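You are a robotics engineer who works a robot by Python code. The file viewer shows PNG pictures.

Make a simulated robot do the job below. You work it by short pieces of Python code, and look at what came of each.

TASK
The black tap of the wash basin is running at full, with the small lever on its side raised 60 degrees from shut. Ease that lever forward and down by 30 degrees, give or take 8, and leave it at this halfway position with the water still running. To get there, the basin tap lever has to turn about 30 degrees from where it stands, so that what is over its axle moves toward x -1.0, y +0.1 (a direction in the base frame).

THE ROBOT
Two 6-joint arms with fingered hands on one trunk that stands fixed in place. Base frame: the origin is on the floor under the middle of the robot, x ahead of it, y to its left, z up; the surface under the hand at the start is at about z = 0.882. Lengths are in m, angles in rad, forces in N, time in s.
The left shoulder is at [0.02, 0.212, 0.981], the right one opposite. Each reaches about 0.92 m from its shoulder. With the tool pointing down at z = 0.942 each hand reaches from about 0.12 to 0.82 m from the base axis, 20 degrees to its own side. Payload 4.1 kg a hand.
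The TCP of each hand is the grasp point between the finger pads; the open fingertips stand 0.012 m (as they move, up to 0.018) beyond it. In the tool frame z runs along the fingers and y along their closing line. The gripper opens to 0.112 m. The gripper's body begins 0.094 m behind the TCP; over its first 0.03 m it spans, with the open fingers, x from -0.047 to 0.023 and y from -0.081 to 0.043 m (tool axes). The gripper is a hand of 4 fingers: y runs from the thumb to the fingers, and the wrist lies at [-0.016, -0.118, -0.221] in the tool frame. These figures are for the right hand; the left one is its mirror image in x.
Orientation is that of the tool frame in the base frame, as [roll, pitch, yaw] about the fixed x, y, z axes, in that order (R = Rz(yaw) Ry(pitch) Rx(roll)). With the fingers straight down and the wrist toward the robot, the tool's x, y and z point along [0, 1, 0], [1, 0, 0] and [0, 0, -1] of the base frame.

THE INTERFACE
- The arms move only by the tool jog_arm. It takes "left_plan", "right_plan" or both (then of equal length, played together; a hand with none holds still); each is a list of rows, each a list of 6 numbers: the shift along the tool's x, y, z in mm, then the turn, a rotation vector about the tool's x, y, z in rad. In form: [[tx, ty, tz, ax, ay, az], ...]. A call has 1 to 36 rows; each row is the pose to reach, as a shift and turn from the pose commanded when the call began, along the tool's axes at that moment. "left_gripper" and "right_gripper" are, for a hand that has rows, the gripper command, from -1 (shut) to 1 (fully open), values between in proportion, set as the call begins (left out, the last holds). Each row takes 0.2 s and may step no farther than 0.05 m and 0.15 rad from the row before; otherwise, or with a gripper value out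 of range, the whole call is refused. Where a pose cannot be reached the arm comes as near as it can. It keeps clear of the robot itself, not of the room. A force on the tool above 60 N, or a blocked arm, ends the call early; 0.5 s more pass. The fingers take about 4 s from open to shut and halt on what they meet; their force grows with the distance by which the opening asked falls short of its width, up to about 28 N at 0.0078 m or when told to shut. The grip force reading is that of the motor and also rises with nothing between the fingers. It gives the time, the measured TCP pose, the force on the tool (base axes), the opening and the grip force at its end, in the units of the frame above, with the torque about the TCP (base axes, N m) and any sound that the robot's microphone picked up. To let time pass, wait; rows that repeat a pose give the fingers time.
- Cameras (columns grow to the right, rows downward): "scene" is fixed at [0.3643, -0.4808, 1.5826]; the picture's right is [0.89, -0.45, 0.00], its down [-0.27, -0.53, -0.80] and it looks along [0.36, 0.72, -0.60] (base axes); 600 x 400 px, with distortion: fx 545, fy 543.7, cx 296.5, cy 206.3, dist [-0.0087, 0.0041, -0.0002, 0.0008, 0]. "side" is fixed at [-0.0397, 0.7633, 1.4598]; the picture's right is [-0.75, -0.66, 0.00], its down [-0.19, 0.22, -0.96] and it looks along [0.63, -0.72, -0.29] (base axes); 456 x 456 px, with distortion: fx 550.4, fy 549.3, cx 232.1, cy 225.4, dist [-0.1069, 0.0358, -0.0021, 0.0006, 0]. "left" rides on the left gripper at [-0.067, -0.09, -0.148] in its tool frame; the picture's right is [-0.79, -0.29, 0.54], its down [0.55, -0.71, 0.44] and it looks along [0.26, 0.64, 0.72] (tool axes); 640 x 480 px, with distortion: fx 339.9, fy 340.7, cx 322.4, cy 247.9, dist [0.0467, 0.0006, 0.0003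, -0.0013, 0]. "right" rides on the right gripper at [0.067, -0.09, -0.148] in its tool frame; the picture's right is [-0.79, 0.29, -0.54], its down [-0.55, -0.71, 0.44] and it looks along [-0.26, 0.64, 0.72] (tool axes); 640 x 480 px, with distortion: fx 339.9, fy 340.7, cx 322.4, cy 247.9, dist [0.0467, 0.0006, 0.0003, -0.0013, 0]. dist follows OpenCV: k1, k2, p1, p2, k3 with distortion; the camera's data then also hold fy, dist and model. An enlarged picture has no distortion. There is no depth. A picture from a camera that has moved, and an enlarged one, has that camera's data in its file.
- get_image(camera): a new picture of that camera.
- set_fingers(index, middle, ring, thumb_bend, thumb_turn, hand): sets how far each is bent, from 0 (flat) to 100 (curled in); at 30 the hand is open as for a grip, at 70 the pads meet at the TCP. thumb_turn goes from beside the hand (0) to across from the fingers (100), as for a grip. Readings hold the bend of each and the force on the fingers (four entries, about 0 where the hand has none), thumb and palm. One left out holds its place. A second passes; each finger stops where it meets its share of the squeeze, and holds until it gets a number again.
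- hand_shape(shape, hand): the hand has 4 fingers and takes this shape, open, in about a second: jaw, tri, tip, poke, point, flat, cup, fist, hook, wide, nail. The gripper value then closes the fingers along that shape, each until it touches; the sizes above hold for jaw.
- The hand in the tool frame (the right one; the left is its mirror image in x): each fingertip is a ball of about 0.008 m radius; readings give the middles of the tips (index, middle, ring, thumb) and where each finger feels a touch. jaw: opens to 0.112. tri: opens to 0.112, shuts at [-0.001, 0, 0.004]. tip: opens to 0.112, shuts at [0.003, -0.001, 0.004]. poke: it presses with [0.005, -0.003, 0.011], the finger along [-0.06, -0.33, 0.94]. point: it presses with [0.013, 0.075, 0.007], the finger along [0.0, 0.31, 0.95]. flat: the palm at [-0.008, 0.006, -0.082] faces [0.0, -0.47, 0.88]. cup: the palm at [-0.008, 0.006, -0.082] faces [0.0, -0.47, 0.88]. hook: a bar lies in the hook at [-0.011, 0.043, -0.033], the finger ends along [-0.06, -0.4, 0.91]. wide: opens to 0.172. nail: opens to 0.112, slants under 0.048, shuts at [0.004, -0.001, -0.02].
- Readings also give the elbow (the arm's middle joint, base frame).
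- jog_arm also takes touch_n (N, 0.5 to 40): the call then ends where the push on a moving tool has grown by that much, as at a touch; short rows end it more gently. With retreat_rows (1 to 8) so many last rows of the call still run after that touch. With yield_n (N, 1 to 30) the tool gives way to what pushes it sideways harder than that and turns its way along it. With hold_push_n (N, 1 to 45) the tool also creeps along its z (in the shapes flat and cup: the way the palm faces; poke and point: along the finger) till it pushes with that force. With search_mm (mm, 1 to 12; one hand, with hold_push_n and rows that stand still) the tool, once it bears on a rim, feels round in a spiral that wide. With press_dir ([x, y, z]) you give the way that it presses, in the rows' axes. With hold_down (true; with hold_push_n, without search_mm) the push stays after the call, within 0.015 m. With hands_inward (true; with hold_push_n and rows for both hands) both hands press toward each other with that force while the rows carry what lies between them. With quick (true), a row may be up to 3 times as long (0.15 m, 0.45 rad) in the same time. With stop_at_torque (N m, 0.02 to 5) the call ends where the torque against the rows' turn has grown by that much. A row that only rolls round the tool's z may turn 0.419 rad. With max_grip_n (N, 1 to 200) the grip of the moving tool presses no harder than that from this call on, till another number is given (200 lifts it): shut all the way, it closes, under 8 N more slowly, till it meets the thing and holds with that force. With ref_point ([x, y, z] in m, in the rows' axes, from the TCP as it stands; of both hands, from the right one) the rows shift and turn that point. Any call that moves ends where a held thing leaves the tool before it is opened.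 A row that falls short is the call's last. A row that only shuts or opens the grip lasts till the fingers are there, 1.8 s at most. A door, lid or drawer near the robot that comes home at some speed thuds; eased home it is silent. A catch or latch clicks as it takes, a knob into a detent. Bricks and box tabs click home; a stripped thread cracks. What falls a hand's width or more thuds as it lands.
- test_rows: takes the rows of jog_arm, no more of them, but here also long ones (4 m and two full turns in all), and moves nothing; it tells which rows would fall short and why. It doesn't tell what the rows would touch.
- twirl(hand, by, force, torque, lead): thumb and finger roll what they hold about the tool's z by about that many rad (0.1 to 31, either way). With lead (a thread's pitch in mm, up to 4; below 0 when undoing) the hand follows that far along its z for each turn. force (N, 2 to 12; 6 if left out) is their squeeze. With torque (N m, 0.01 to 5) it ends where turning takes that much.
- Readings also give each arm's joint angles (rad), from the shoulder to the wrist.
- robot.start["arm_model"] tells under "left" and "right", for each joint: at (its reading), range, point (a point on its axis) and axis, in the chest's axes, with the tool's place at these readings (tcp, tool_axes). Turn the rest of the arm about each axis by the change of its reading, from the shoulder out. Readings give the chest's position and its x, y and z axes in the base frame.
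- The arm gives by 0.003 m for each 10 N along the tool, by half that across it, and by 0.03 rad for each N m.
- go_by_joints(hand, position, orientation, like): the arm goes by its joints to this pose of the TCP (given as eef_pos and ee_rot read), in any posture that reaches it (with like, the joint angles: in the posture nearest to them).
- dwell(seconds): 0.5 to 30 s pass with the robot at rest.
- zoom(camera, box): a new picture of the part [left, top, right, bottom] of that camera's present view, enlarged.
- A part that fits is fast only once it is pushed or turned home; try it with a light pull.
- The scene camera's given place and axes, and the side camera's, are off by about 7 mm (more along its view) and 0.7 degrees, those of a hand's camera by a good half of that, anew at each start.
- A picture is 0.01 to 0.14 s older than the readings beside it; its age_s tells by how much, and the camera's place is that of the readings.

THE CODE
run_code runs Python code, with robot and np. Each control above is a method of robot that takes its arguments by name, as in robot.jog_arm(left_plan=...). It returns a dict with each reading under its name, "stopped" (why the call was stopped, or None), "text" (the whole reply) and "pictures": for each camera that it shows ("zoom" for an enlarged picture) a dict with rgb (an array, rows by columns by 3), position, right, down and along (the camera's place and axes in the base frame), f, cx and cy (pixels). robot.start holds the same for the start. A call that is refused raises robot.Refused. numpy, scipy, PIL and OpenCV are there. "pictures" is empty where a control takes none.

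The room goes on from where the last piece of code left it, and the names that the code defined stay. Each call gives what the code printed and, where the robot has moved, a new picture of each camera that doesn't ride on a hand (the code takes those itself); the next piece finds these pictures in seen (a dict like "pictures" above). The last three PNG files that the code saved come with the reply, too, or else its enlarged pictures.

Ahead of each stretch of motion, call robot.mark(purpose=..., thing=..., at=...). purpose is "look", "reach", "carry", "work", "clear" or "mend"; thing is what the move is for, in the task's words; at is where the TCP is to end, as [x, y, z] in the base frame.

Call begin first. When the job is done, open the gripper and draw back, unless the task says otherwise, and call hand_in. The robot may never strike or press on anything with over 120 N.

Request:
begin()

```text
The code runs in /workdir/runs/start0.
t: 0.0
left_eef_pos: [0.4276, 0.1794, 1.1543]
left_ee_rot: [-3.141, 0.0, 1.626]
left_contact_force: [-0.3, -0.3, 0.2]
left_ft_torque: [0.03, -0.02, -0.01]
left_finger_gap: 0.1115
left_grip_force: 0.1
left_shape: jaw
left_bend: [30.0, 30.0, 30.0, 30.0, 97.0]
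left_finger forces: [0.1, 0.0, 0.1, 0.0, 0.1, 0.0]
left_fingertips: [[-0.0119, 0.0625, 0.0031], [0.0106, 0.0641, 0.0035], [0.0342, 0.0633, 0.0005], [-0.0005, -0.0645, 0.002]]
left_joint angles: [-0.632, -0.007, 0.0, 1.888, -0.777, 1.028, 0.906]
left_elbow: [0.0465, 0.3213, 1.3389]
right_eef_pos: [0.4461, -0.128, 1.1698]
right_ee_rot: [3.141, 0.0, 1.625]
right_contact_force: [-0.6, -0.4, 0.2]
right_ft_torque: [-0.01, -0.02, 0.02]
right_finger_gap: 0.1116
right_grip_force: 0.1
right_shape: jaw
right_bend: [30.0, 30.0, 30.0, 30.0, 97.0]
right_finger forces: [0.0, 0.1, 0.0, 0.1, 0.0, 0.0]
right_fingertips: [[0.0128, 0.0629, 0.0035], [-0.0107, 0.0641, 0.0045], [-0.0337, 0.0641, -0.0003], [0.0, -0.0642, 0.0015]]
right_joint angles: [-0.698, 0.098, 0.0, 1.754, -0.724, 1.044, 0.822]
right_elbow: [0.0753, -0.2922, 1.3391]
chest position: [-0.0, 0.0007, 0.9803]
chest axes: [[1.0, 0.0, 0.0], [0.0, 1.0, 0.0], [0.0, 0.0, 1.0]]
at 0 s; pictures: scene, side
```

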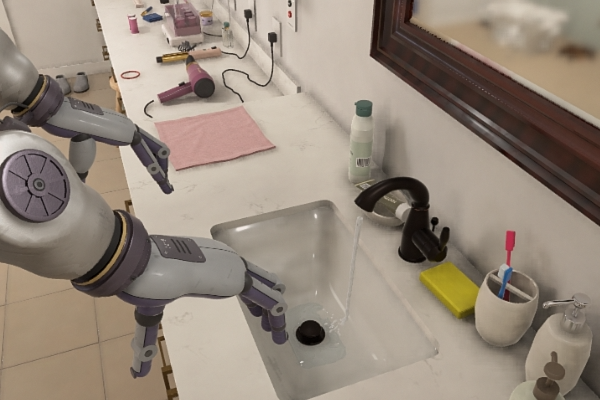

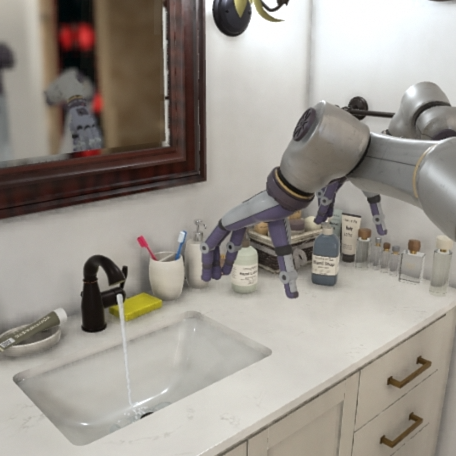

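```python
from PIL import Image
import json
def save(p,name): Image.fromarray(p['rgb']).save(name)
z1=robot.zoom(camera="scene",box=[370,170,470,270])['pictures']['zoom']
z2=robot.zoom(camera="side",box=[65,245,155,335])['pictures']['zoom']
r=robot.get_image(camera="right")['pictures']['right']
for p in (z1,z2,r): print({k:v for k,v in p.items() if k!='rgb'},p['rgb'].shape)
save(z1,'z1.png');save(z2,'z2.png');save(r,'r.png')
print(robot.start.keys()); print(robot.start['arm_model'])
```

```text
{'position': array([ 0.3643, -0.4808,  1.5826]), 'right': array([ 0.8926, -0.4509,  0.    ]), 'down': array([-0.2685, -0.5315, -0.8033]), 'along': array([ 0.3623,  0.717 , -0.5955]), 'f': 2150.8, 'cx': -187.5, 'cy': 143.4, 'age_s': 0.077} (396, 600, 3)
{'position': array([-0.0397,  0.7633,  1.4598]), 'right': array([-0.7539, -0.657 ,  0.    ]), 'down': array([-0.1933,  0.2218, -0.9557]), 'along': array([ 0.6279, -0.7205, -0.2942]), 'f': 2717.7, 'cx': 837.7, 'cy': -96.4, 'age_s': 0.061} (456, 456, 3)
{'position': array([ 0.3536, -0.0663,  1.3163]), 'right': array([ 0.3301, -0.7749,  0.5391]), 'down': array([-0.678 , -0.592 , -0.4358]), 'along': array([ 0.6568, -0.2215, -0.7208]), 'f': 339.9, 'cx': 322.4, 'cy': 247.9, 'fy': 340.7, 'dist': array([ 0.0467,  0.0006,  0.0003, -0.0013,  0.    ]), 'model': 'radial', 'age_s': 0.022} (480, 640, 3)
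dict_keys(['stopped', 'text', 't', 'left_eef_pos', 'left_ee_rot', 'left_contact_force', 'left_ft_torque', 'left_finger_gap', 'left_grip_force', 'left_shape', 'left_bend', 'left_finger forces', 'left_fingertips', 'left_joint angles', 'left_elbow', 'right_eef_pos', 'right_ee_rot', 'right_contact_force', 'right_ft_torque', 'right_finger_gap', 'right_grip_force', 'right_shape', 'right_bend', 'right_finger forces', 'right_fingertips', 'right_joint angles', 'right_elbow', 'chest position', 'chest axes', 'pictures', 'arm_model'])
{'left': {'at': [-0.63146, -0.00663, 0.0, 1.88862, -0.77632, 1.02887, 0.90635], 'range': [[-2.25147, 2.25147], [-1.46608, 2.05949], [0.0, 0.0], [0.03491, 2.56563], [-2.86234, 2.86234], [-2.00713, 2.00713], [-3.00197, 3.00197]], 'point': [[0.02, 0.1566, -0.1514], [0.02, 0.2119, 0.0], [0.0194, 0.2506, 0.1047], [0.0473, 0.3209, 0.3567], [0.1253, 0.2697, 0.3829], [0.3092, 0.1895, 0.3944], [0.3512, 0.1918, 0.3384]], 'axis': [[0.0, 0.3429, 0.9394], [0.5904, 0.7582, -0.2768], [0.0, 0.0, 0.0], [0.5904, 0.7582, -0.2768], [-0.7684, 0.6329, 0.0949], [0.5944, 0.6507, 0.4726], [-0.5997, -0.0329, 0.7996]], 'slides': [False, False, False, False, False, False, False], 'tcp': [0.4278, 0.1795, 0.1728], 'tool_axes': [[-0.0553, 0.9985, -0.0004], [0.9985, 0.0553, -0.0015], [-0.0015, -0.0005, -1.0]]}, 'right': {'at': [-0.69796, 0.09721, 0.0, 1.75353, -0.72361, 1.04371, 0.82275], 'range': [[-2.25147, 2.25147], [-1.46608, 2.05949], [0.0, 0.0], [0.03491, 2.56563], [-2.86234, 2.86234], [-2.00713, 2.00713], [-3.00197, 3.00197]], 'point': [[0.02, -0.1566, -0.1514], [0.02, -0.2119, 0.0], [0.0283, -0.2435, 0.1068], [0.0754, -0.2941, 0.3606], [0.1492, -0.2394, 0.3913], [0.3287, -0.151, 0.4098], [0.3708, -0.1487, 0.3539]], 'axis': [[0.0, 0.3429, -0.9394], [-0.6427, 0.7197, 0.2627], [0.0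, 0.0, 0.0], [-0.6427, 0.7197, 0.2627], [0.7363, 0.6749, -0.0478], [-0.6218, 0.6471, -0.4412], [0.601, 0.033, -0.7986]], 'slides': [False, False, False, False, False, False, False], 'tcp': [0.4459, -0.128, 0.1885], 'tool_axes': [[-0.0548, 0.9985, 0.0], [0.9985, 0.0548, 0.0001], [0.0001, 0.0, -1.0]]}}
at 3 s; pictures: z1.png, z2.png, r.png
```

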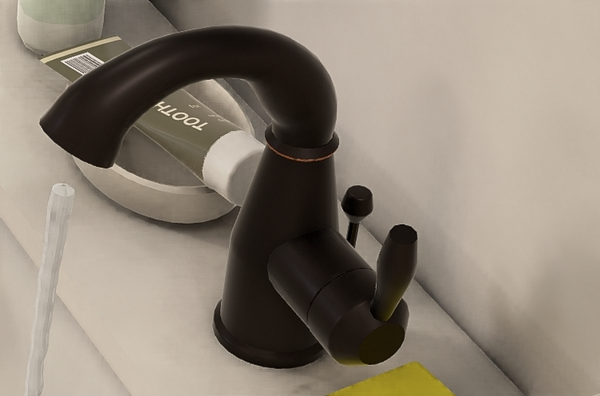

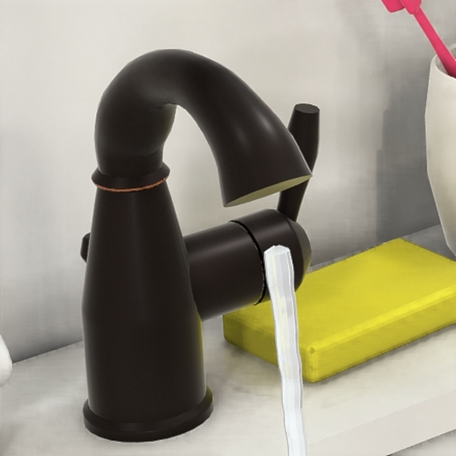

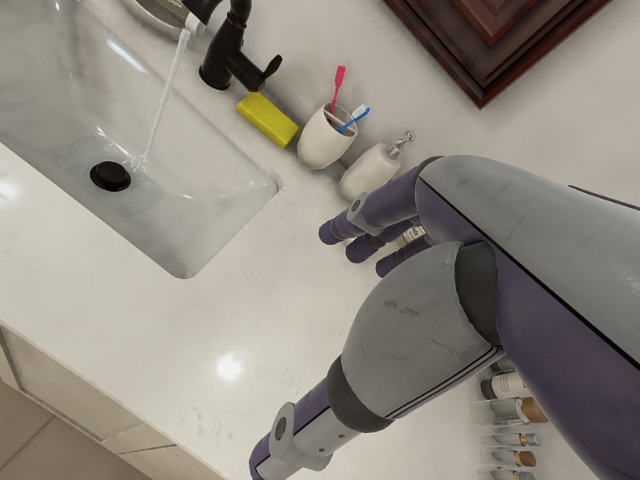

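```python
z3=robot.zoom(camera="right",box=[185,15,305,105])['pictures']['zoom']
l=robot.get_image(camera="left")['pictures']['left']
z4=robot.zoom(camera="scene",box=[385,205,475,270])['pictures']['zoom']
for p in (z3,l,z4): print({k:v for k,v in p.items() if k!='rgb'},p['rgb'].shape)
def bright(p,name,g=0.5,s=2):
    im=(255*(p['rgb']/255.)**g).astype(np.uint8)
    im=Image.fromarray(im); im.resize((im.width*s,im.height*s),Image.BICUBIC).save(name)
bright(z3,'z3.png');save(l,'l.png');bright(z4,'z4.png')
```

```text
{'position': array([ 0.3536, -0.0663,  1.3163]), 'right': array([ 0.3301, -0.7749,  0.539 ]), 'down': array([-0.678 , -0.592 , -0.4358]), 'along': array([ 0.6568, -0.2215, -0.7208]), 'f': 1839.9, 'cx': 731.0, 'cy': 1235.8, 'age_s': 0.024} (480, 640, 3)
{'position': array([0.3427, 0.1077, 1.3004]), 'right': array([-0.2444, -0.8071, -0.5375]), 'down': array([-0.7408,  0.5131, -0.4336]), 'along': array([ 0.6257,  0.2921, -0.7233]), 'f': 339.9, 'cx': 322.4, 'cy': 247.9, 'fy': 340.7, 'dist': array([ 0.0467,  0.0006,  0.0003, -0.0013,  0.    ]), 'model': 'radial', 'age_s': 0.018} (480, 640, 3)
{'position': array([ 0.3643, -0.4808,  1.5826]), 'right': array([ 0.8926, -0.4509,  0.    ]), 'down': array([-0.2685, -0.5315, -0.8033]), 'along': array([ 0.3623,  0.717 , -0.5955]), 'f': 3309.4, 'cx': -511.0, 'cy': 7.6, 'age_s': 0.052} (396, 600, 3)
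at 6 s; pictures: z3.png, l.png, z4.png
```

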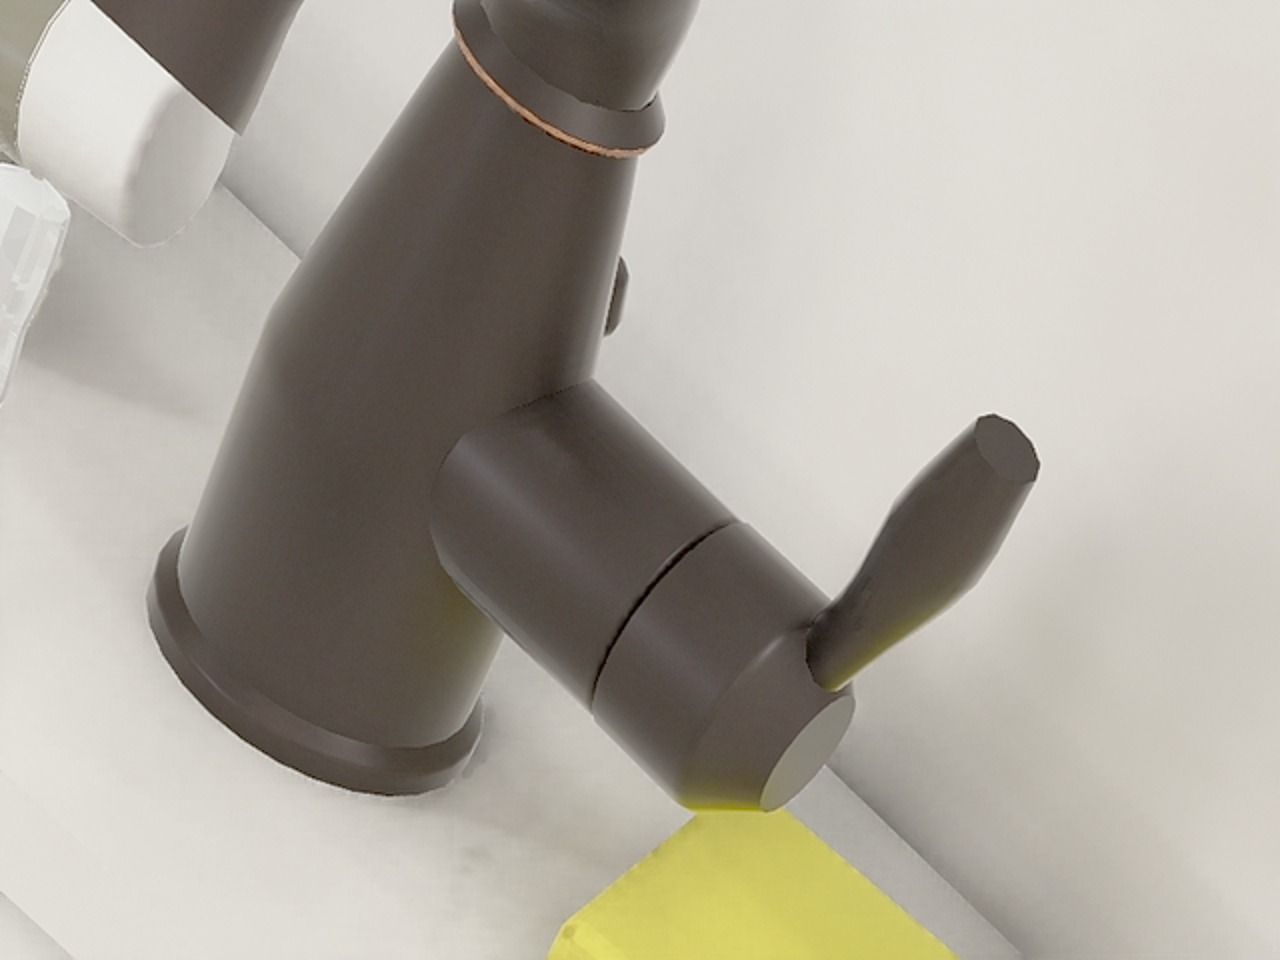

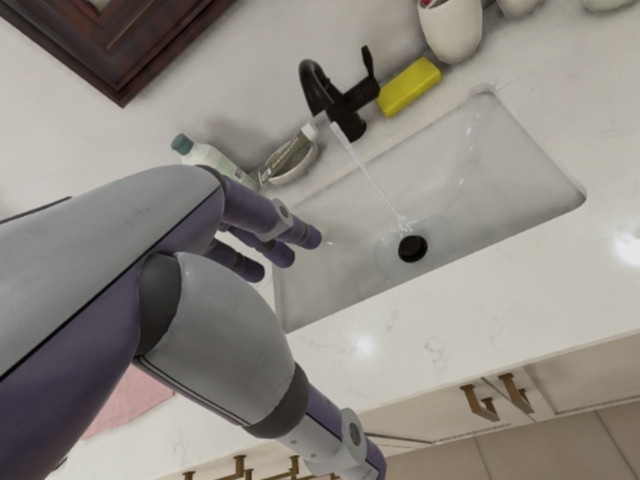

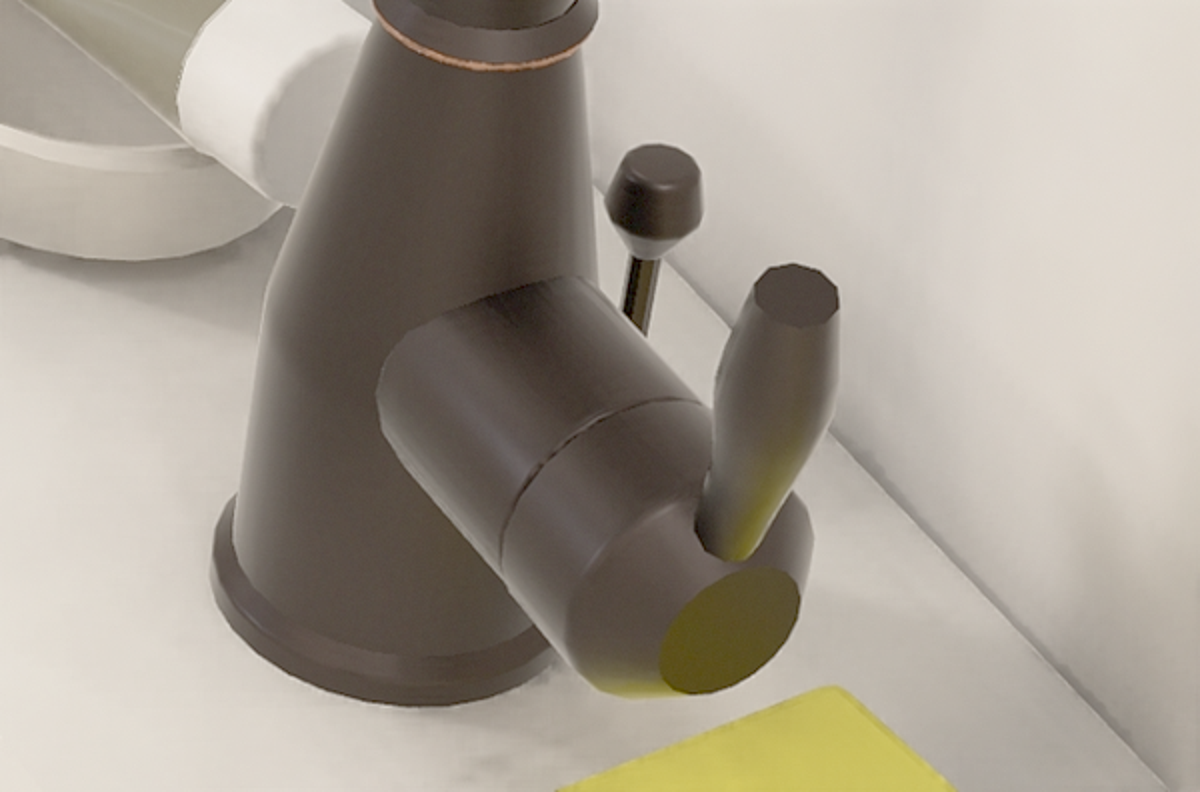

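```python
z5=robot.zoom(camera="left",box=[280,35,420,145])['pictures']['zoom']
print({k:v for k,v in z5.items() if k!='rgb'})
bright(z5,'z5.png');bright(z2,'z2.png')
def ray(p,u,v):
    import cv2
    if 'dist' in p:
        K=np.array([[p['f'],0,p['cx']],[0,p['fy'],p['cy']],[0,0,1]])
        x,y=cv2.undistortPoints(np.array([[[u,v]]],float),K,np.array(p['dist']))[0,0]
    else: x,y=(u-p['cx'])/p['f'],(v-p['cy'])/p['f']
    d=p['along']+x*p['right']+y*p['down']; return np.array(p['position']),d/np.linalg.norm(d)
def tri(obs):
    A=np.zeros((3,3));b=np.zeros(3);rs=[ray(*o) for o in obs]
    for o,d in rs:
        M=np.eye(3)-np.outer(d,d);A+=M;b+=M@o
    x=np.linalg.solve(A,b)
    return x,[np.round(1000*(np.eye(3)-np.outer(d,d))@(x-o),1) for o,d in rs]
def proj(p,X):
    d=np.array(X)-p['position'];z=d@p['along'];return np.array([p['cx']+p['f']*(d@p['right'])/z,p['cy']+p['f']*(d@p['down'])/z])
print('tip',tri([(z4,398,147.5),(z3,503.5,224.5),(z2,306.5,108)]))
print('cap',tri([(z4,365,315.5),(z3,404,376.5)]))
print('tip2',tri([(z4,398,147.5),(z3,503.5,224.5)]))
```

```text
{'position': array([0.3427, 0.1077, 1.3004]), 'right': array([-0.2444, -0.8071, -0.5375]), 'down': array([-0.7408,  0.5132, -0.4335]), 'along': array([ 0.6257,  0.2922, -0.7232]), 'f': 1527.4, 'cx': 196.8, 'cy': 938.1, 'age_s': 0.033}
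tip (array([0.91209752, 0.045044  , 1.00412911]), [array([-0.5,  1. ,  0.5]), array([-0.9, -1.6, -2.2]), array([1.3, 0.7, 1.7])])
cap (array([0.92217544, 0.05262542, 0.93319281]), [array([0.8, 1. , 1.5]), array([-0.8, -1. , -1.5])])
tip2 (array([0.91437109, 0.04616391, 1.00379154]), [array([0.6, 0.9, 1.4]), array([-0.6, -0.9, -1.4])])
at 9 s; pictures: z5.png, z2.png
```

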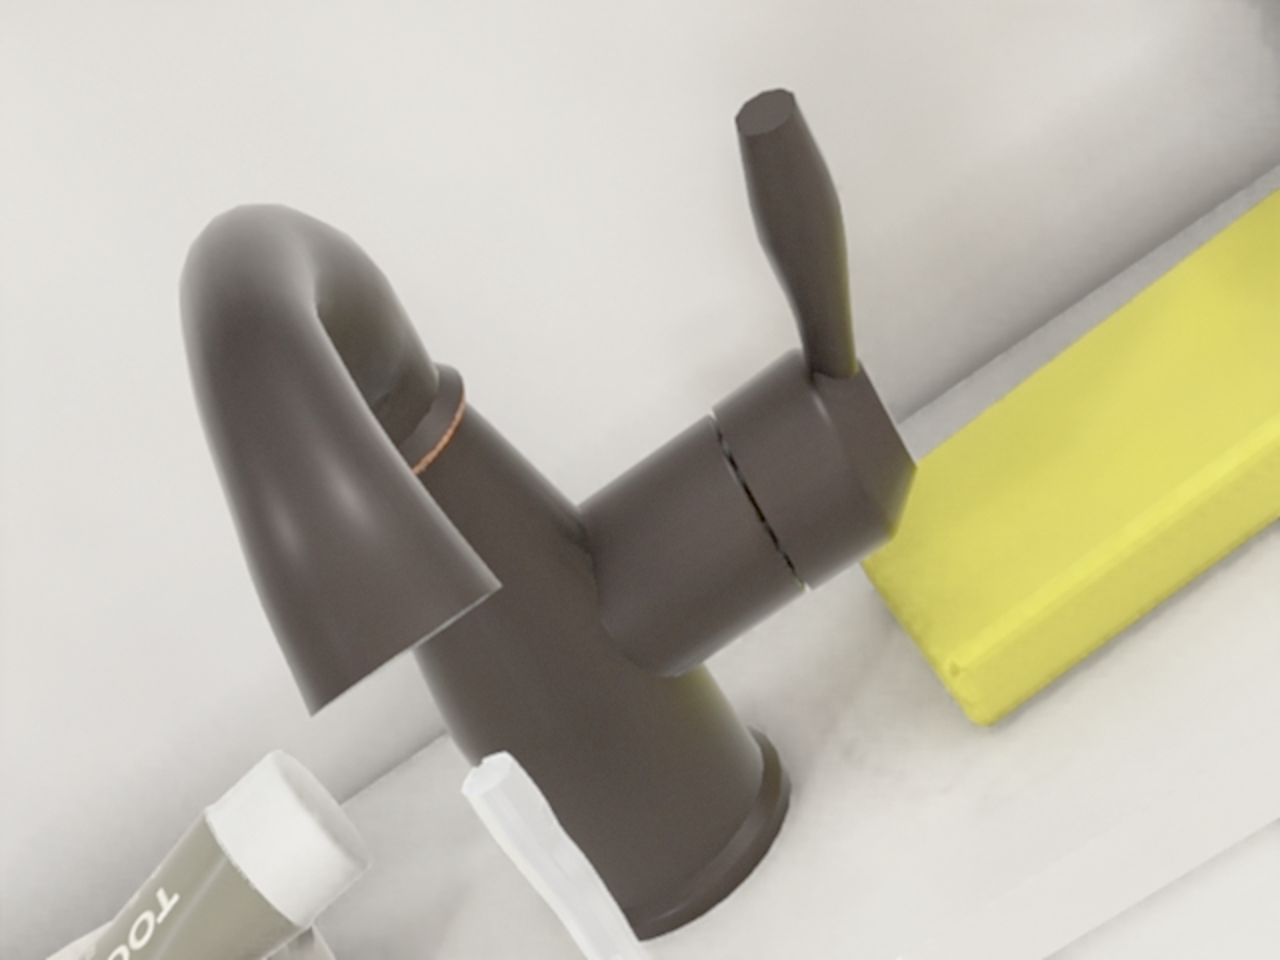

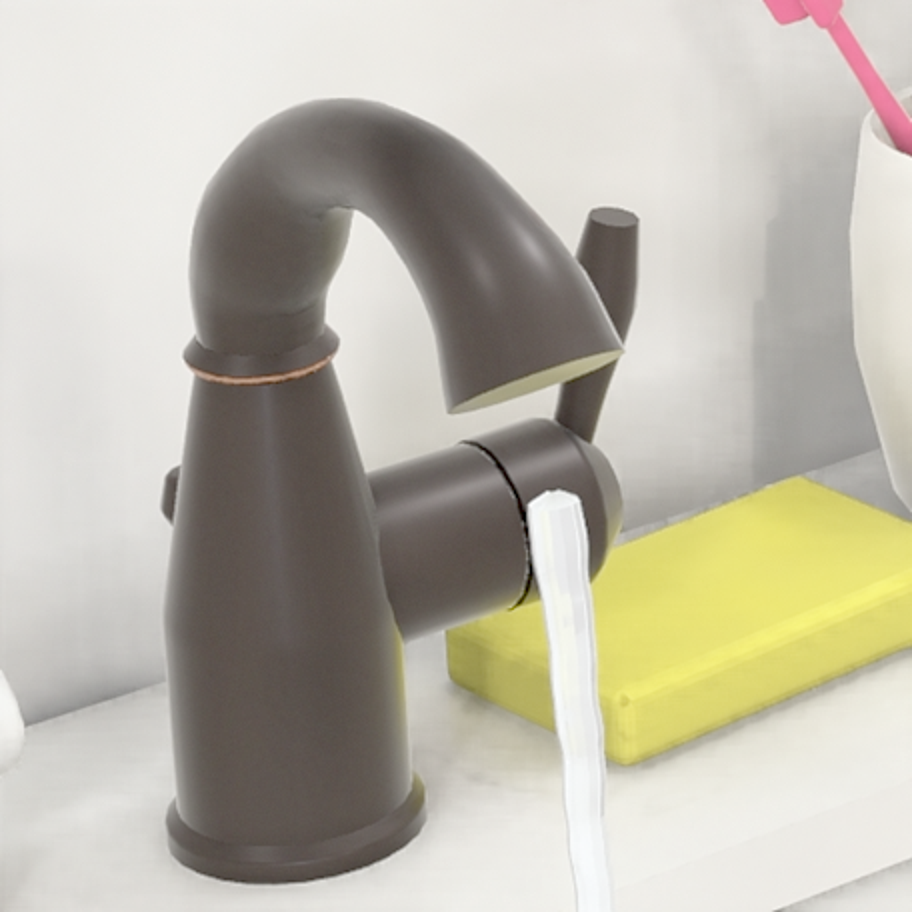

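```python
S=robot.start['pictures']['scene'];D=robot.start['pictures']['side']
def onz(p,u,v,z=0.882):
    o,d=ray(p,u,v);return o+d*(z-o[2])/d[2]
np.set_printoptions(precision=4,suppress=True)
print('tip',tri([(z4,398,147.5),(z3,503.5,224.5),(z2,306.5,108.5),(z5,382.5,56)]))
print('tip hands',tri([(z3,503.5,224.5),(z5,382.5,56)]))
print('root',tri([(z4,363,266),(z3,415,329),(z5,415.5,182)]))
print('wall',onz(z4,415,214),onz(z4,590,395),onz(z4,300,92),onz(z3,412,382),onz(z3,510,477),onz(z3,110,91),onz(z5,450,210),onz(z5,638,82),onz(z5,172,402),onz(z2,14,362))
print('counter edge',onz(r,0,323),onz(r,190,478),onz(l,640,317),onz(l,370,412))
print('sink front edge',onz(r,0,146),onz(r,170,274),onz(l,570,211),onz(l,300,328))
print('red brush',tri([(S,511,232),(D,140,237),(r,342,66)]))
print('blue brush',tri([(S,505,265),(D,184,231),(r,366,108)]))
print('cup top',tri([(S,511,286),(D,166,257),(r,340,120)]))
print('mirror corner right',tri([(D,207,181),(r,481,109)]))
print('mirror corner left',tri([(S,371,56),(l,123,108)]))
print('spout top',tri([(z1,235,35),(z2,170,56),(z5,125,125)]))
print('spout end',tri([(z1,76,145),(z2,268,190),(z5,203,325)]))
print('popup',tri([(z4,329,82),(z2,92,234)]))
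print('sponge corner',tri([(z2,312,350),(z5,478,335)]))
print('dispenser',tri([(S,580,300),(D,199,221),(r,409,137)]))
```

```text
tip (array([0.9127, 0.0469, 1.0028]), [array([-1.1,  1.6,  0.4]), array([-1.5, -0.1, -2.8]), array([2.1, 2.4, 0.6]), array([ 0.5, -3.9,  1.8])])
tip hands (array([0.9272, 0.0496, 0.9958]), [array([-1.1, -0.2, -2. ]), array([1.1, 0.2, 2. ])])
root (array([0.9253, 0.0594, 0.9458]), [array([1.3, 0.5, 1.6]), array([-2. ,  0.8, -2.9]), array([ 0.7, -1.3,  1.3])])
wall [1.0103 0.1244 0.882 ] [1.0022 0.0321 0.882 ] [1.0174 0.1936 0.882 ] [1.0023 0.0668 0.882 ] [0.9965 0.0167 0.882 ] [1.0187 0.2145 0.882 ] [0.9909 0.0481 0.882 ] [ 0.9816 -0.0428  0.882 ] [1.0047 0.2008 0.882 ] [1.0055 0.1493 0.882 ]
counter edge [0.425  0.0528 0.882 ] [ 0.3848 -0.1801  0.882 ] [ 0.4271 -0.0008  0.882 ] [0.4423 0.2845 0.882 ]
sink front edge [0.5745 0.1942 0.882 ] [ 0.5544 -0.0325  0.882 ] [ 0.5518 -0.0256  0.882 ] [0.5907 0.3543 0.882 ]
red brush (array([ 0.9606, -0.0414,  1.0433]), [array([-0.8,  1.3,  0.2]), array([1.7, 1. , 2. ]), array([-0.9, -2.3, -2.3])])
blue brush (array([ 0.8774, -0.1096,  1.0604]), [array([-1.6, -0.2, -1.8]), array([2.1, 1. , 2.6]), array([-0.5, -0.8, -0.8])])
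cup top (array([ 0.928 , -0.0936,  0.9851]), [array([-0.9,  0.9, -0.3]), array([2. , 1.1, 2.1]), array([-1.1, -2. , -1.9])])
mirror corner right (array([ 0.9279, -0.2471,  1.1541]), [array([ 0.9, -0.2,  3.6]), array([-0.9,  0.2, -3.6])])
mirror corner left (array([1.0156, 0.4548, 1.1473]), [array([ 0., -0., -0.]), array([-0.,  0.,  0.])])
spout top (array([0.8821, 0.1363, 1.059 ]), [array([-1.2,  0.1, -1. ]), array([ 0.1,  1. , -1.3]), array([ 1.1, -1.1,  2.3])])
spout end (array([0.8087, 0.1457, 1.0214]), [array([-0.8,  2. ,  1.6]), array([ 0.7,  1.8, -1.2]), array([ 0.1, -3.9, -0.4])])
popup (array([0.9647, 0.1275, 0.9512]), [array([0.3, 0.1, 0.4]), array([-0.3, -0.1, -0.4])])
sponge corner (array([0.8818, 0.0713, 0.899 ]), [array([-0.2, -0.1, -0.3]), array([0.2, 0.1, 0.3])])
dispenser (array([ 0.919 , -0.2019,  1.0558]), [array([-2.7,  0.2, -2.7]), array([2.8, 2. , 1.9]), array([-0.1, -2.2,  0.8])])
at 9 s; pictures: none, as the robot has not moved
```

```python
from scipy.spatial.transform import Rotation as Ro, Slerp
from scipy.optimize import least_squares
AM=robot.start['arm_model']['left'];CH=np.array([0,0,0.981])
def fk(q):
    R=np.eye(3);t=np.zeros(3);pts=[]
    for i in range(7):
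        p=np.array(AM['point'][i]);a=np.array(AM['axis'][i])
        pts.append(R@p+t+CH)
        if np.linalg.norm(a)<.5: continue
        Ri=Ro.from_rotvec(a/np.linalg.norm(a)*(q[i]-AM['at'][i])).as_matrix()
        t=t+R@(p-Ri@p);R=R@Ri
    return R@np.array(AM['tcp'])+t+CH,R@np.array(AM['tool_axes']).T,np.array(pts)
for e in (0.035,0.1,0.2,0.3,0.4,0.5,0.6,0.8):
    q=np.array(AM['at']);q[3]=e;p,R,pts=fk(q);print(e,np.linalg.norm(pts[5]-pts[1]),R.T@(pts[5]-p))
def Rtool(pitch,yaw,roll=0):
    # pitch: tool z below horizontal (deg)
    c,s=np.cos(np.radians(pitch)),np.sin(np.radians(pitch))
    R=np.array([[0,1,0],[s,0,c],[c,0,-s]]).T
    return Ro.from_euler('z',yaw,degrees=True).as_matrix()@Ro.from_euler('x',roll,degrees=True).as_matrix()@R
idx=[0,1,3,4,5,6];rg=np.array(AM['range'])[idx]
def ik(p,R,q0=None):
    q0=np.array(AM['at']) if q0 is None else np.array(q0)
    def f(x):
        q=np.zeros(7);q[idx]=x;pp,RR,_=fk(q)
        return np.r_[pp-p,0.2*Ro.from_matrix(RR@R.T).as_rotvec()]
    s=least_squares(f,np.clip(q0[idx],rg[:,0]+1e-4,rg[:,1]-1e-4),bounds=(rg[:,0],rg[:,1]));q=np.zeros(7);q[idx]=s.x
    return q,np.linalg.norm(s.fun)
tipt=np.array([0,0.048,-0.001]);goal=np.array([0.937,0.045,0.99])
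for yaw in (-7,0):
  for pitch in (35,40,45,50,55,60):
    R=Rtool(pitch,yaw);p=goal-R@tipt;q,e=ik(p,R)
    print(yaw,pitch,q,round(e,4),np.linalg.norm(p+R@np.array([.016,-.118,-.221])-[.02,.212,.981]))
```

```text
0.035 0.658071340413126 [ 0.0165 -0.1182 -0.2214]
0.1 0.6613310440309536 [ 0.0165 -0.1182 -0.2214]
0.2 0.6650087060714214 [ 0.0165 -0.1182 -0.2214]
0.3 0.6670571633449324 [ 0.0165 -0.1182 -0.2214]
0.4 0.6674709924688172 [ 0.0165 -0.1182 -0.2214]
0.5 0.6662490982641996 [ 0.0165 -0.1182 -0.2214]
0.6 0.6633947148522682 [ 0.0165 -0.1182 -0.2214]
0.8 0.6528230400558058 [ 0.0165 -0.1182 -0.2214]
-7 35 [-0.0989  1.6379  0.      0.0349 -2.8623  0.0816  2.5133] 0.0107 0.6561916140222923
-7 40 [-0.0897  1.6091  0.      0.0349 -2.8623 -0.0204  2.5128] 0.0012 0.6567970659394063
-7 45 [-0.1017  1.3867  0.      0.4732 -2.8524  0.121   2.5078] 0.0 0.6603587407583137
-7 50 [-0.1445  1.3638  0.      0.55   -2.2568  0.1364  1.9296] 0.0 0.6668024991273604
-7 55 [-0.2311  1.3857  0.      0.4784 -1.3854  0.2164  1.0871] 0.0035 0.6759977956290215
-7 60 [-0.2588  1.3547  0.      0.4921 -1.1712  0.28    0.8865] 0.0135 0.6877659743896702
0 35 [-0.126   1.4612  0.      0.4976 -2.8623  0.4353  2.5333] 0.0006 0.6591034554312657
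0 40 [-0.1425  1.411   0.      0.5647 -2.7064  0.3881  2.3928] 0.0 0.6597022473701792
0 45 [-0.1671  1.3875  0.      0.5833 -2.4519  0.3393  2.156 ] 0.0 0.6632016637694812
0 50 [-0.2093  1.3979  0.      0.5358 -2.0233  0.3142  1.7475] 0.0 0.6695299152538061
0 55 [-0.2595  1.4213  0.      0.4396 -1.5411  0.3464  1.2819] 0.0052 0.6785605722359128
0 60 [-0.2814  1.3884  0.      0.459  -1.353   0.3856  1.1114] 0.0142 0.6901204406255743
at 9 s; pictures: none, as the robot has not moved
```

```python
robot.mark(purpose="reach",thing="basin tap lever",at=[0.90,0.045,0.956])
res=robot.hand_shape(shape="hook",hand="left")
print(res['text'])
l2=robot.get_image(camera="left")['pictures']['left'];save(l2,'l.png')
zz=robot.zoom(camera="side",box=[185,170,325,310])['pictures']['zoom'];bright(zz,'zs.png',0.8)
```

```text
t: 11.0
left_eef_pos: [0.4276, 0.1794, 1.1543]
left_ee_rot: [-3.141, 0.0, 1.626]
left_contact_force: [-0.1, -0.2, 0.0]
left_ft_torque: [0.02, -0.02, 0.0]
left_finger_gap: 0.0398
left_grip_force: 0.0
left_shape: hook
left_bend: [44.0, 38.0, 42.0, 33.0, 12.0]
left_finger forces: [0.0, 0.0, 0.0, 0.0, 0.0, 0.1]
left_fingertips: [[-0.0116, 0.0467, -0.0077], [0.0105, 0.0545, -0.0001], [0.0334, 0.0479, -0.0068], [-0.0544, 0.0537, -0.0458]]
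left_joint angles: [-0.632, -0.007, 0.0, 1.888, -0.777, 1.03, 0.906]
left_elbow: [0.0465, 0.3213, 1.3389]
right_eef_pos: [0.4461, -0.128, 1.1698]
right_ee_rot: [3.141, 0.0, 1.625]
right_contact_force: [-0.3, 0.3, 0.0]
right_ft_torque: [0.02, 0.0, 0.0]
right_finger_gap: 0.1116
right_grip_force: 0.1
right_shape: jaw
right_bend: [30.0, 30.0, 30.0, 30.0, 97.0]
right_finger forces: [0.0, 0.0, 0.0, 0.0, 0.0, 0.1]
right_fingertips: [[0.0128, 0.0629, 0.0035], [-0.0107, 0.0641, 0.0045], [-0.0337, 0.0641, -0.0003], [0.0, -0.0642, 0.0015]]
right_joint angles: [-0.698, 0.098, 0.0, 1.754, -0.724, 1.044, 0.822]
right_elbow: [0.0753, -0.2922, 1.3391]
chest position: [-0.0, 0.0007, 0.9803]
chest axes: [[1.0, 0.0, 0.0], [0.0, 1.0, 0.0], [0.0, 0.0, 1.0]]
at 11 s; pictures: scene, side, l.png, zs.png
```

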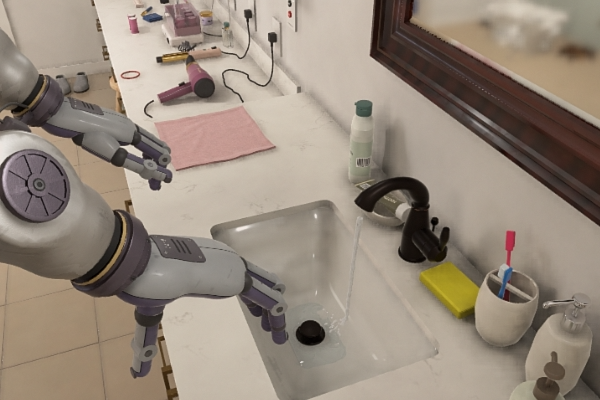

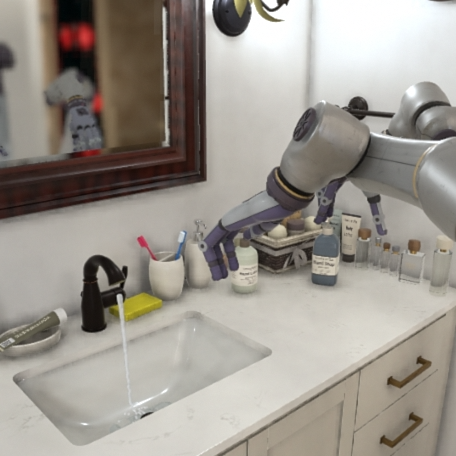

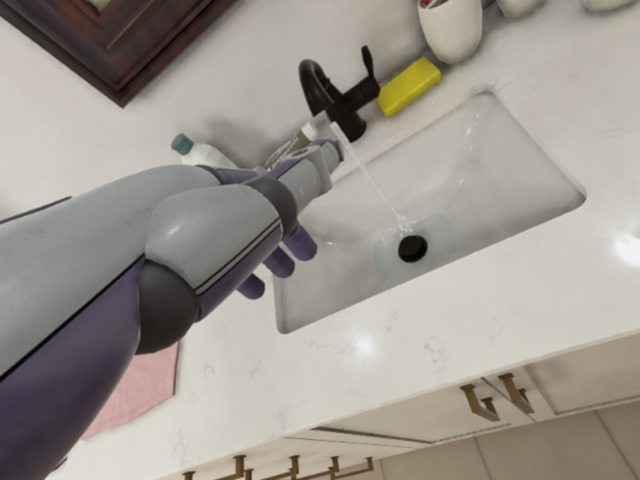

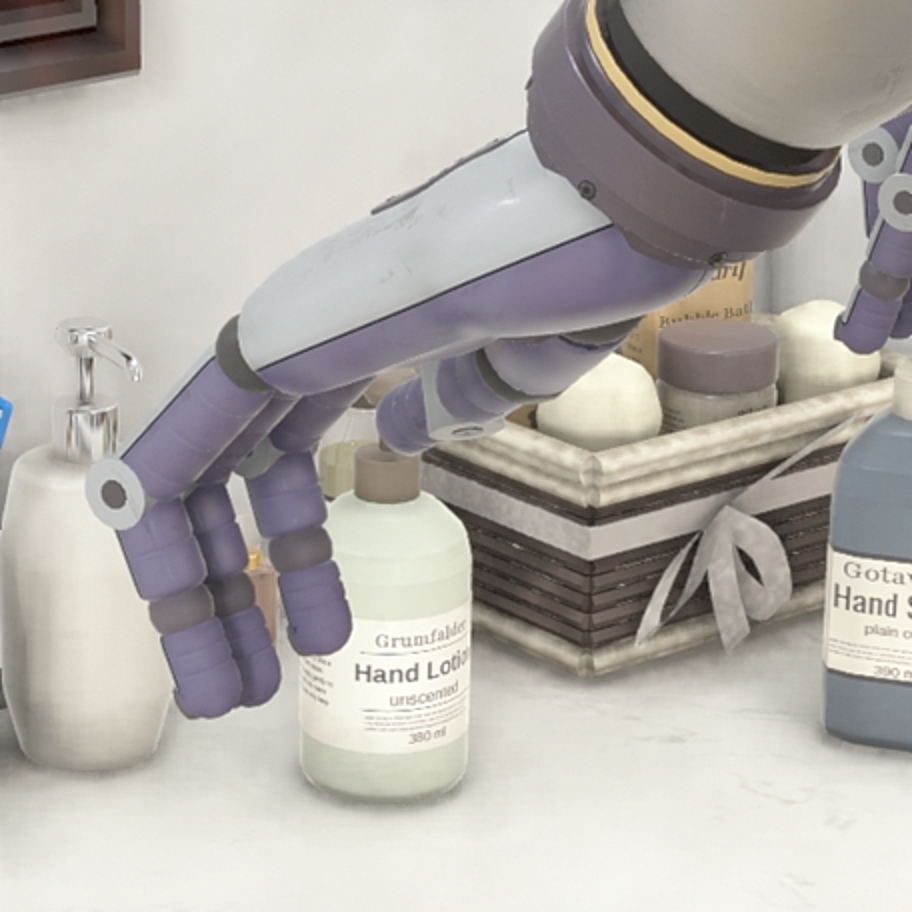

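```python
MT=np.array([0.0105,0.0545,-0.0001])
def pose(res): return np.array(res['left_eef_pos']),Ro.from_euler('xyz',res['left_ee_rot']).as_matrix()
cmd=pose(res)
def rows_of(poses,cmd):
    p0,R0=cmd
    return [list(map(float,np.r_[1000*R0.T@(p-p0),Ro.from_matrix(R0.T@R).as_rotvec()])) for p,R in poses]
def bez(P,t):
    P=[np.array(x,float) for x in P]
    while len(P)>1: P=[(1-t)*a+t*b for a,b in zip(P[:-1],P[1:])]
    return P[0]
def path(P,R0,R1,n,rs=1.0):
    sl=Slerp([0,1],Ro.from_matrix([R0,R1]));out=[]
    for i in range(1,n+1):
        t=i/n;s=t*t*(3-2*t);tr=min(1,t/rs);R=sl(tr*tr*(3-2*tr)).as_matrix();out.append((bez(P,s)-R@MT,R))
    return out
Rw=Rtool(48,-1)
f0=cmd[0]+cmd[1]@MT
app=path([f0,[0.66,0.08,1.14],[0.85,0.05,1.09],[0.925,0.045,1.035]],cmd[1],Rw,22)
ax=np.array([0.124,0.992,0]);ax/=np.linalg.norm(ax);fw=np.array([-ax[1],ax[0],0]);up=np.array([0,0,1.])
C=np.array([0.920,0.047,0.932])
def arc(th,rad,back):
    t=np.radians(th);return C+rad*(np.sin(t)*fw+np.cos(t)*up)-back*(np.cos(t)*fw-np.sin(t)*up)
more=[(np.array([0.936,0.045,1.01])-Rw@MT,Rw),(np.array([0.937,0.045,0.99])-Rw@MT,Rw)]+[(arc(th,0.057,0.015)-Rw@MT,Rw) for th in (5,15,25,35)]
q=res['left_joint angles']
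for p,R in app+more:
    q,e=ik(p,R,q);pts=fk(q)[2];print(np.round(p+R@MT,3),np.round(q,2),round(e,4),np.round(pts[3],2),np.round(pts[5],2))
print(robot.test_rows(left_plan=rows_of(app+more,cmd))['text'])
```

```text
[0.485 0.191 1.154] [-0.63  0.    0.    1.89 -0.78  1.02  0.91] 0.0 [0.05 0.32 1.34] [0.31 0.19 1.37]
[0.494 0.185 1.153] [-0.63  0.02  0.    1.88 -0.8   1.    0.93] 0.0 [0.06 0.31 1.34] [0.32 0.18 1.37]
[0.509 0.176 1.152] [-0.62  0.05  0.    1.87 -0.83  0.97  0.95] 0.0 [0.07 0.31 1.34] [0.33 0.17 1.37]
[0.528 0.165 1.15 ] [-0.61  0.1   0.    1.86 -0.87  0.92  0.99] 0.0 [0.08 0.3  1.34] [0.34 0.16 1.36]
[0.552 0.153 1.147] [-0.6   0.15  0.    1.84 -0.93  0.87  1.03] 0.0 [0.1  0.29 1.34] [0.36 0.15 1.35]
[0.58  0.139 1.143] [-0.58  0.22  0.    1.81 -0.99  0.81  1.08] 0.0 [0.12 0.28 1.34] [0.38 0.14 1.34]
[0.61  0.125 1.138] [-0.55  0.28  0.    1.78 -1.08  0.75  1.15] 0.0 [0.14 0.26 1.33] [0.4  0.12 1.33]
[0.642 0.112 1.133] [-0.53  0.36  0.    1.74 -1.17  0.7   1.22] 0.0 [0.16 0.25 1.32] [0.43 0.11 1.31]
[0.675 0.1   1.126] [-0.5   0.44  0.    1.69 -1.28  0.65  1.3 ] 0.0 [0.19 0.24 1.31] [0.45 0.1  1.29]
[0.709 0.088 1.118] [-0.46  0.52  0.    1.63 -1.4   0.6   1.39] 0.0 [0.21 0.23 1.3 ] [0.48 0.09 1.27]
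[0.742 0.078 1.11 ] [-0.43  0.6   0.    1.56 -1.52  0.56  1.48] 0.0 [0.24 0.22 1.28] [0.5  0.08 1.25]
[0.774 0.07  1.101] [-0.4   0.68  0.    1.49 -1.65  0.52  1.57] 0.0 [0.26 0.21 1.27] [0.53 0.07 1.23]
[0.803 0.063 1.092] [-0.36  0.76  0.    1.4  -1.77  0.49  1.66] 0.0 [0.29 0.2  1.24] [0.55 0.07 1.21]
[0.83  0.058 1.082] [-0.33  0.84  0.    1.31 -1.88  0.47  1.74] 0.0 [0.31 0.19 1.22] [0.57 0.06 1.19]
[0.853 0.054 1.073] [-0.31  0.92  0.    1.22 -1.98  0.45  1.81] 0.0 [0.32 0.19 1.2 ] [0.59 0.06 1.17]
[0.873 0.051 1.064] [-0.28  0.99  0.    1.12 -2.06  0.43  1.87] 0.0 [0.34 0.18 1.18] [0.61 0.06 1.15]
[0.89  0.048 1.056] [-0.26  1.06  0.    1.03 -2.14  0.41  1.92] 0.0 [0.35 0.18 1.15] [0.62 0.06 1.13]
[0.903 0.047 1.049] [-0.25  1.12  0.    0.95 -2.2   0.39  1.96] 0.0 [0.36 0.18 1.13] [0.63 0.06 1.12]
[0.913 0.046 1.043] [-0.24  1.17  0.    0.88 -2.24  0.38  1.99] 0.0 [0.37 0.17 1.12] [0.64 0.06 1.1 ]
[0.92  0.045 1.039] [-0.23  1.21  0.    0.82 -2.28  0.37  2.01] 0.0 [0.37 0.17 1.1 ] [0.64 0.06 1.09]
[0.924 0.045 1.036] [-0.22  1.23  0.    0.78 -2.3   0.36  2.03] 0.0 [0.37 0.17 1.09] [0.65 0.06 1.09]
[0.925 0.045 1.035] [-0.22  1.24  0.    0.77 -2.3   0.36  2.03] 0.0 [0.38 0.17 1.09] [0.65 0.06 1.08]
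[0.936 0.045 1.01 ] [-0.2   1.33  0.    0.64 -2.26  0.33  1.98] 0.0 [0.38 0.16 1.06] [0.66 0.06 1.06]
[0.937 0.045 0.99 ] [-0.19  1.36  0.    0.64 -2.35  0.33  2.06] 0.0 [0.38 0.16 1.05] [0.66 0.06 1.04]
[0.93  0.046 0.99 ] [-0.18  1.31  0.    0.74 -2.45  0.36  2.17] 0.0 [0.38 0.17 1.06] [0.65 0.06 1.04]
[0.92  0.047 0.991] [-0.18  1.25  0.    0.85 -2.54  0.41  2.27] 0.0 [0.38 0.18 1.08] [0.64 0.06 1.04]
[0.91  0.048 0.99 ] [-0.18  1.2   0.    0.95 -2.61  0.45  2.34] 0.0 [0.37 0.19 1.1 ] [0.63 0.06 1.04]
[0.9   0.05  0.987] [-0.17  1.17  0.    1.03 -2.66  0.49  2.39] 0.0 [0.37 0.19 1.11] [0.62 0.06 1.04]
every row is in reach
left fingertips at the last pose, as now bent (base frame): [[0.888, 0.028, 0.986], [0.897, 0.05, 0.984], [0.889, 0.072, 0.984], [0.867, -0.015, 1.019]]
at 14 s; pictures: scene, side
```

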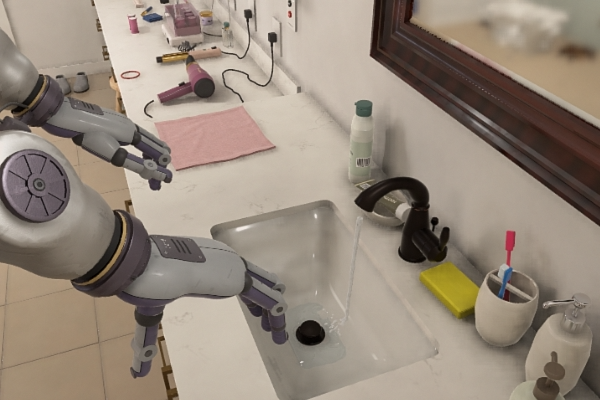

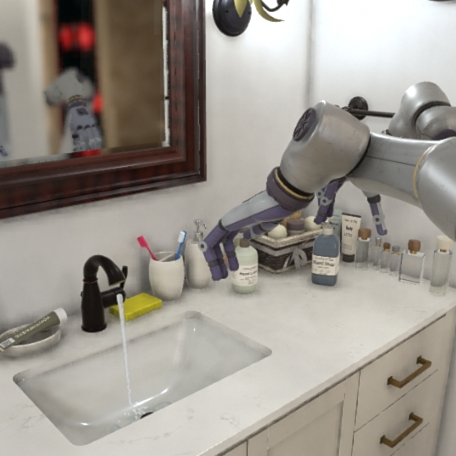

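```python
robot.mark(purpose="reach",thing="basin tap lever",at=list(map(float,app[-1][0])))
res=robot.jog_arm(left_plan=rows_of(app,cmd));cmd=app[-1]
print(res['text'],res['stopped'],cmd[0])
def tips(res):
    p,R=pose(res);return p+np.array(res['left_fingertips'])@R.T
print(tips(res))
a1=robot.zoom(camera="scene",box=[385,170,505,260])['pictures']['zoom']
a2=robot.zoom(camera="side",box=[75,220,165,310])['pictures']['zoom']
a3=robot.get_image(camera="left")['pictures']['left']
from PIL import ImageDraw
TIP=np.array([0.9127,0.0469,1.0028])
def ov(p,name,pts,g=0.6,s=2,rad=0.008):
    im=Image.fromarray((255*(p['rgb']/255.)**g).astype(np.uint8));im=im.resize((im.width*s,im.height*s),Image.BICUBIC);d=ImageDraw.Draw(im)
    for X in pts:
        u,v=(proj(p,X)+.5)*s-.5;rr=s*p['f']*rad/((X-p['position'])@p['along'])
        d.ellipse([u-rr,v-rr,u+rr,v+rr],outline=(0,255,0));d.ellipse([u-2,v-2,u+2,v+2],fill=(255,0,0))
    im.save(name)
for p,n in ((a1,'a1'),(a2,'a2'),(a3,'a3')): ov(p,n+'.png',list(tips(res))+[TIP])
```

```text
t: 19.3
left_eef_pos: [0.8846, 0.0366, 0.9976]
left_ee_rot: [2.415, 0.002, 1.553]
left_contact_force: [0.0, 0.7, -0.2]
left_ft_torque: [0.03, -0.01, -0.01]
left_finger_gap: 0.0402
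left_grip_force: 0.0
left_shape: hook
left_bend: [45.0, 40.0, 45.0, 76.0, 13.0]
left_finger forces: [0.1, 0.0, 0.0, 0.1, 0.0, 0.0]
left_fingertips: [[-0.0106, 0.0463, -0.0079], [0.0106, 0.0511, -0.0014], [0.0332, 0.0454, -0.006], [-0.0548, 0.0532, -0.0466]]
left_joint angles: [-0.218, 1.244, 0.0, 0.759, -2.276, 0.353, 2.005]
left_elbow: [0.376, 0.1694, 1.0883]
right_eef_pos: [0.446, -0.128, 1.1698]
right_ee_rot: [3.141, 0.0, 1.625]
right_contact_force: [0.2, 0.1, -0.8]
right_ft_torque: [0.0, 0.0, 0.0]
right_finger_gap: 0.1116
right_grip_force: 0.1
right_shape: jaw
right_bend: [30.0, 30.0, 30.0, 30.0, 97.0]
right_finger forces: [0.0, 0.1, 0.0, 0.0, 0.1, 0.0]
right_fingertips: [[0.0128, 0.0629, 0.0035], [-0.0107, 0.0641, 0.0045], [-0.0337, 0.0641, -0.0003], [0.0, -0.0642, 0.0015]]
right_joint angles: [-0.698, 0.098, 0.0, 1.754, -0.724, 1.044, 0.822]
right_elbow: [0.0753, -0.2922, 1.3391]
left joints allow a turn about the tool's z of: [0.349, -0.349]
chest position: [-0.0001, 0.0007, 0.9803]
chest axes: [[1.0, 0.0, 0.0001], [0.0, 1.0, 0.0], [-0.0001, 0.0, 1.0]] None [0.8844 0.0352 0.9985]
[[ 0.9138  0.0256  1.0343]
 [ 0.922   0.0466  1.0326]
 [ 0.9151  0.0693  1.0322]
 [ 0.8924 -0.0182  1.0679]]
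at 20 s; pictures: scene, side, a1.png, a2.png, a3.png
```

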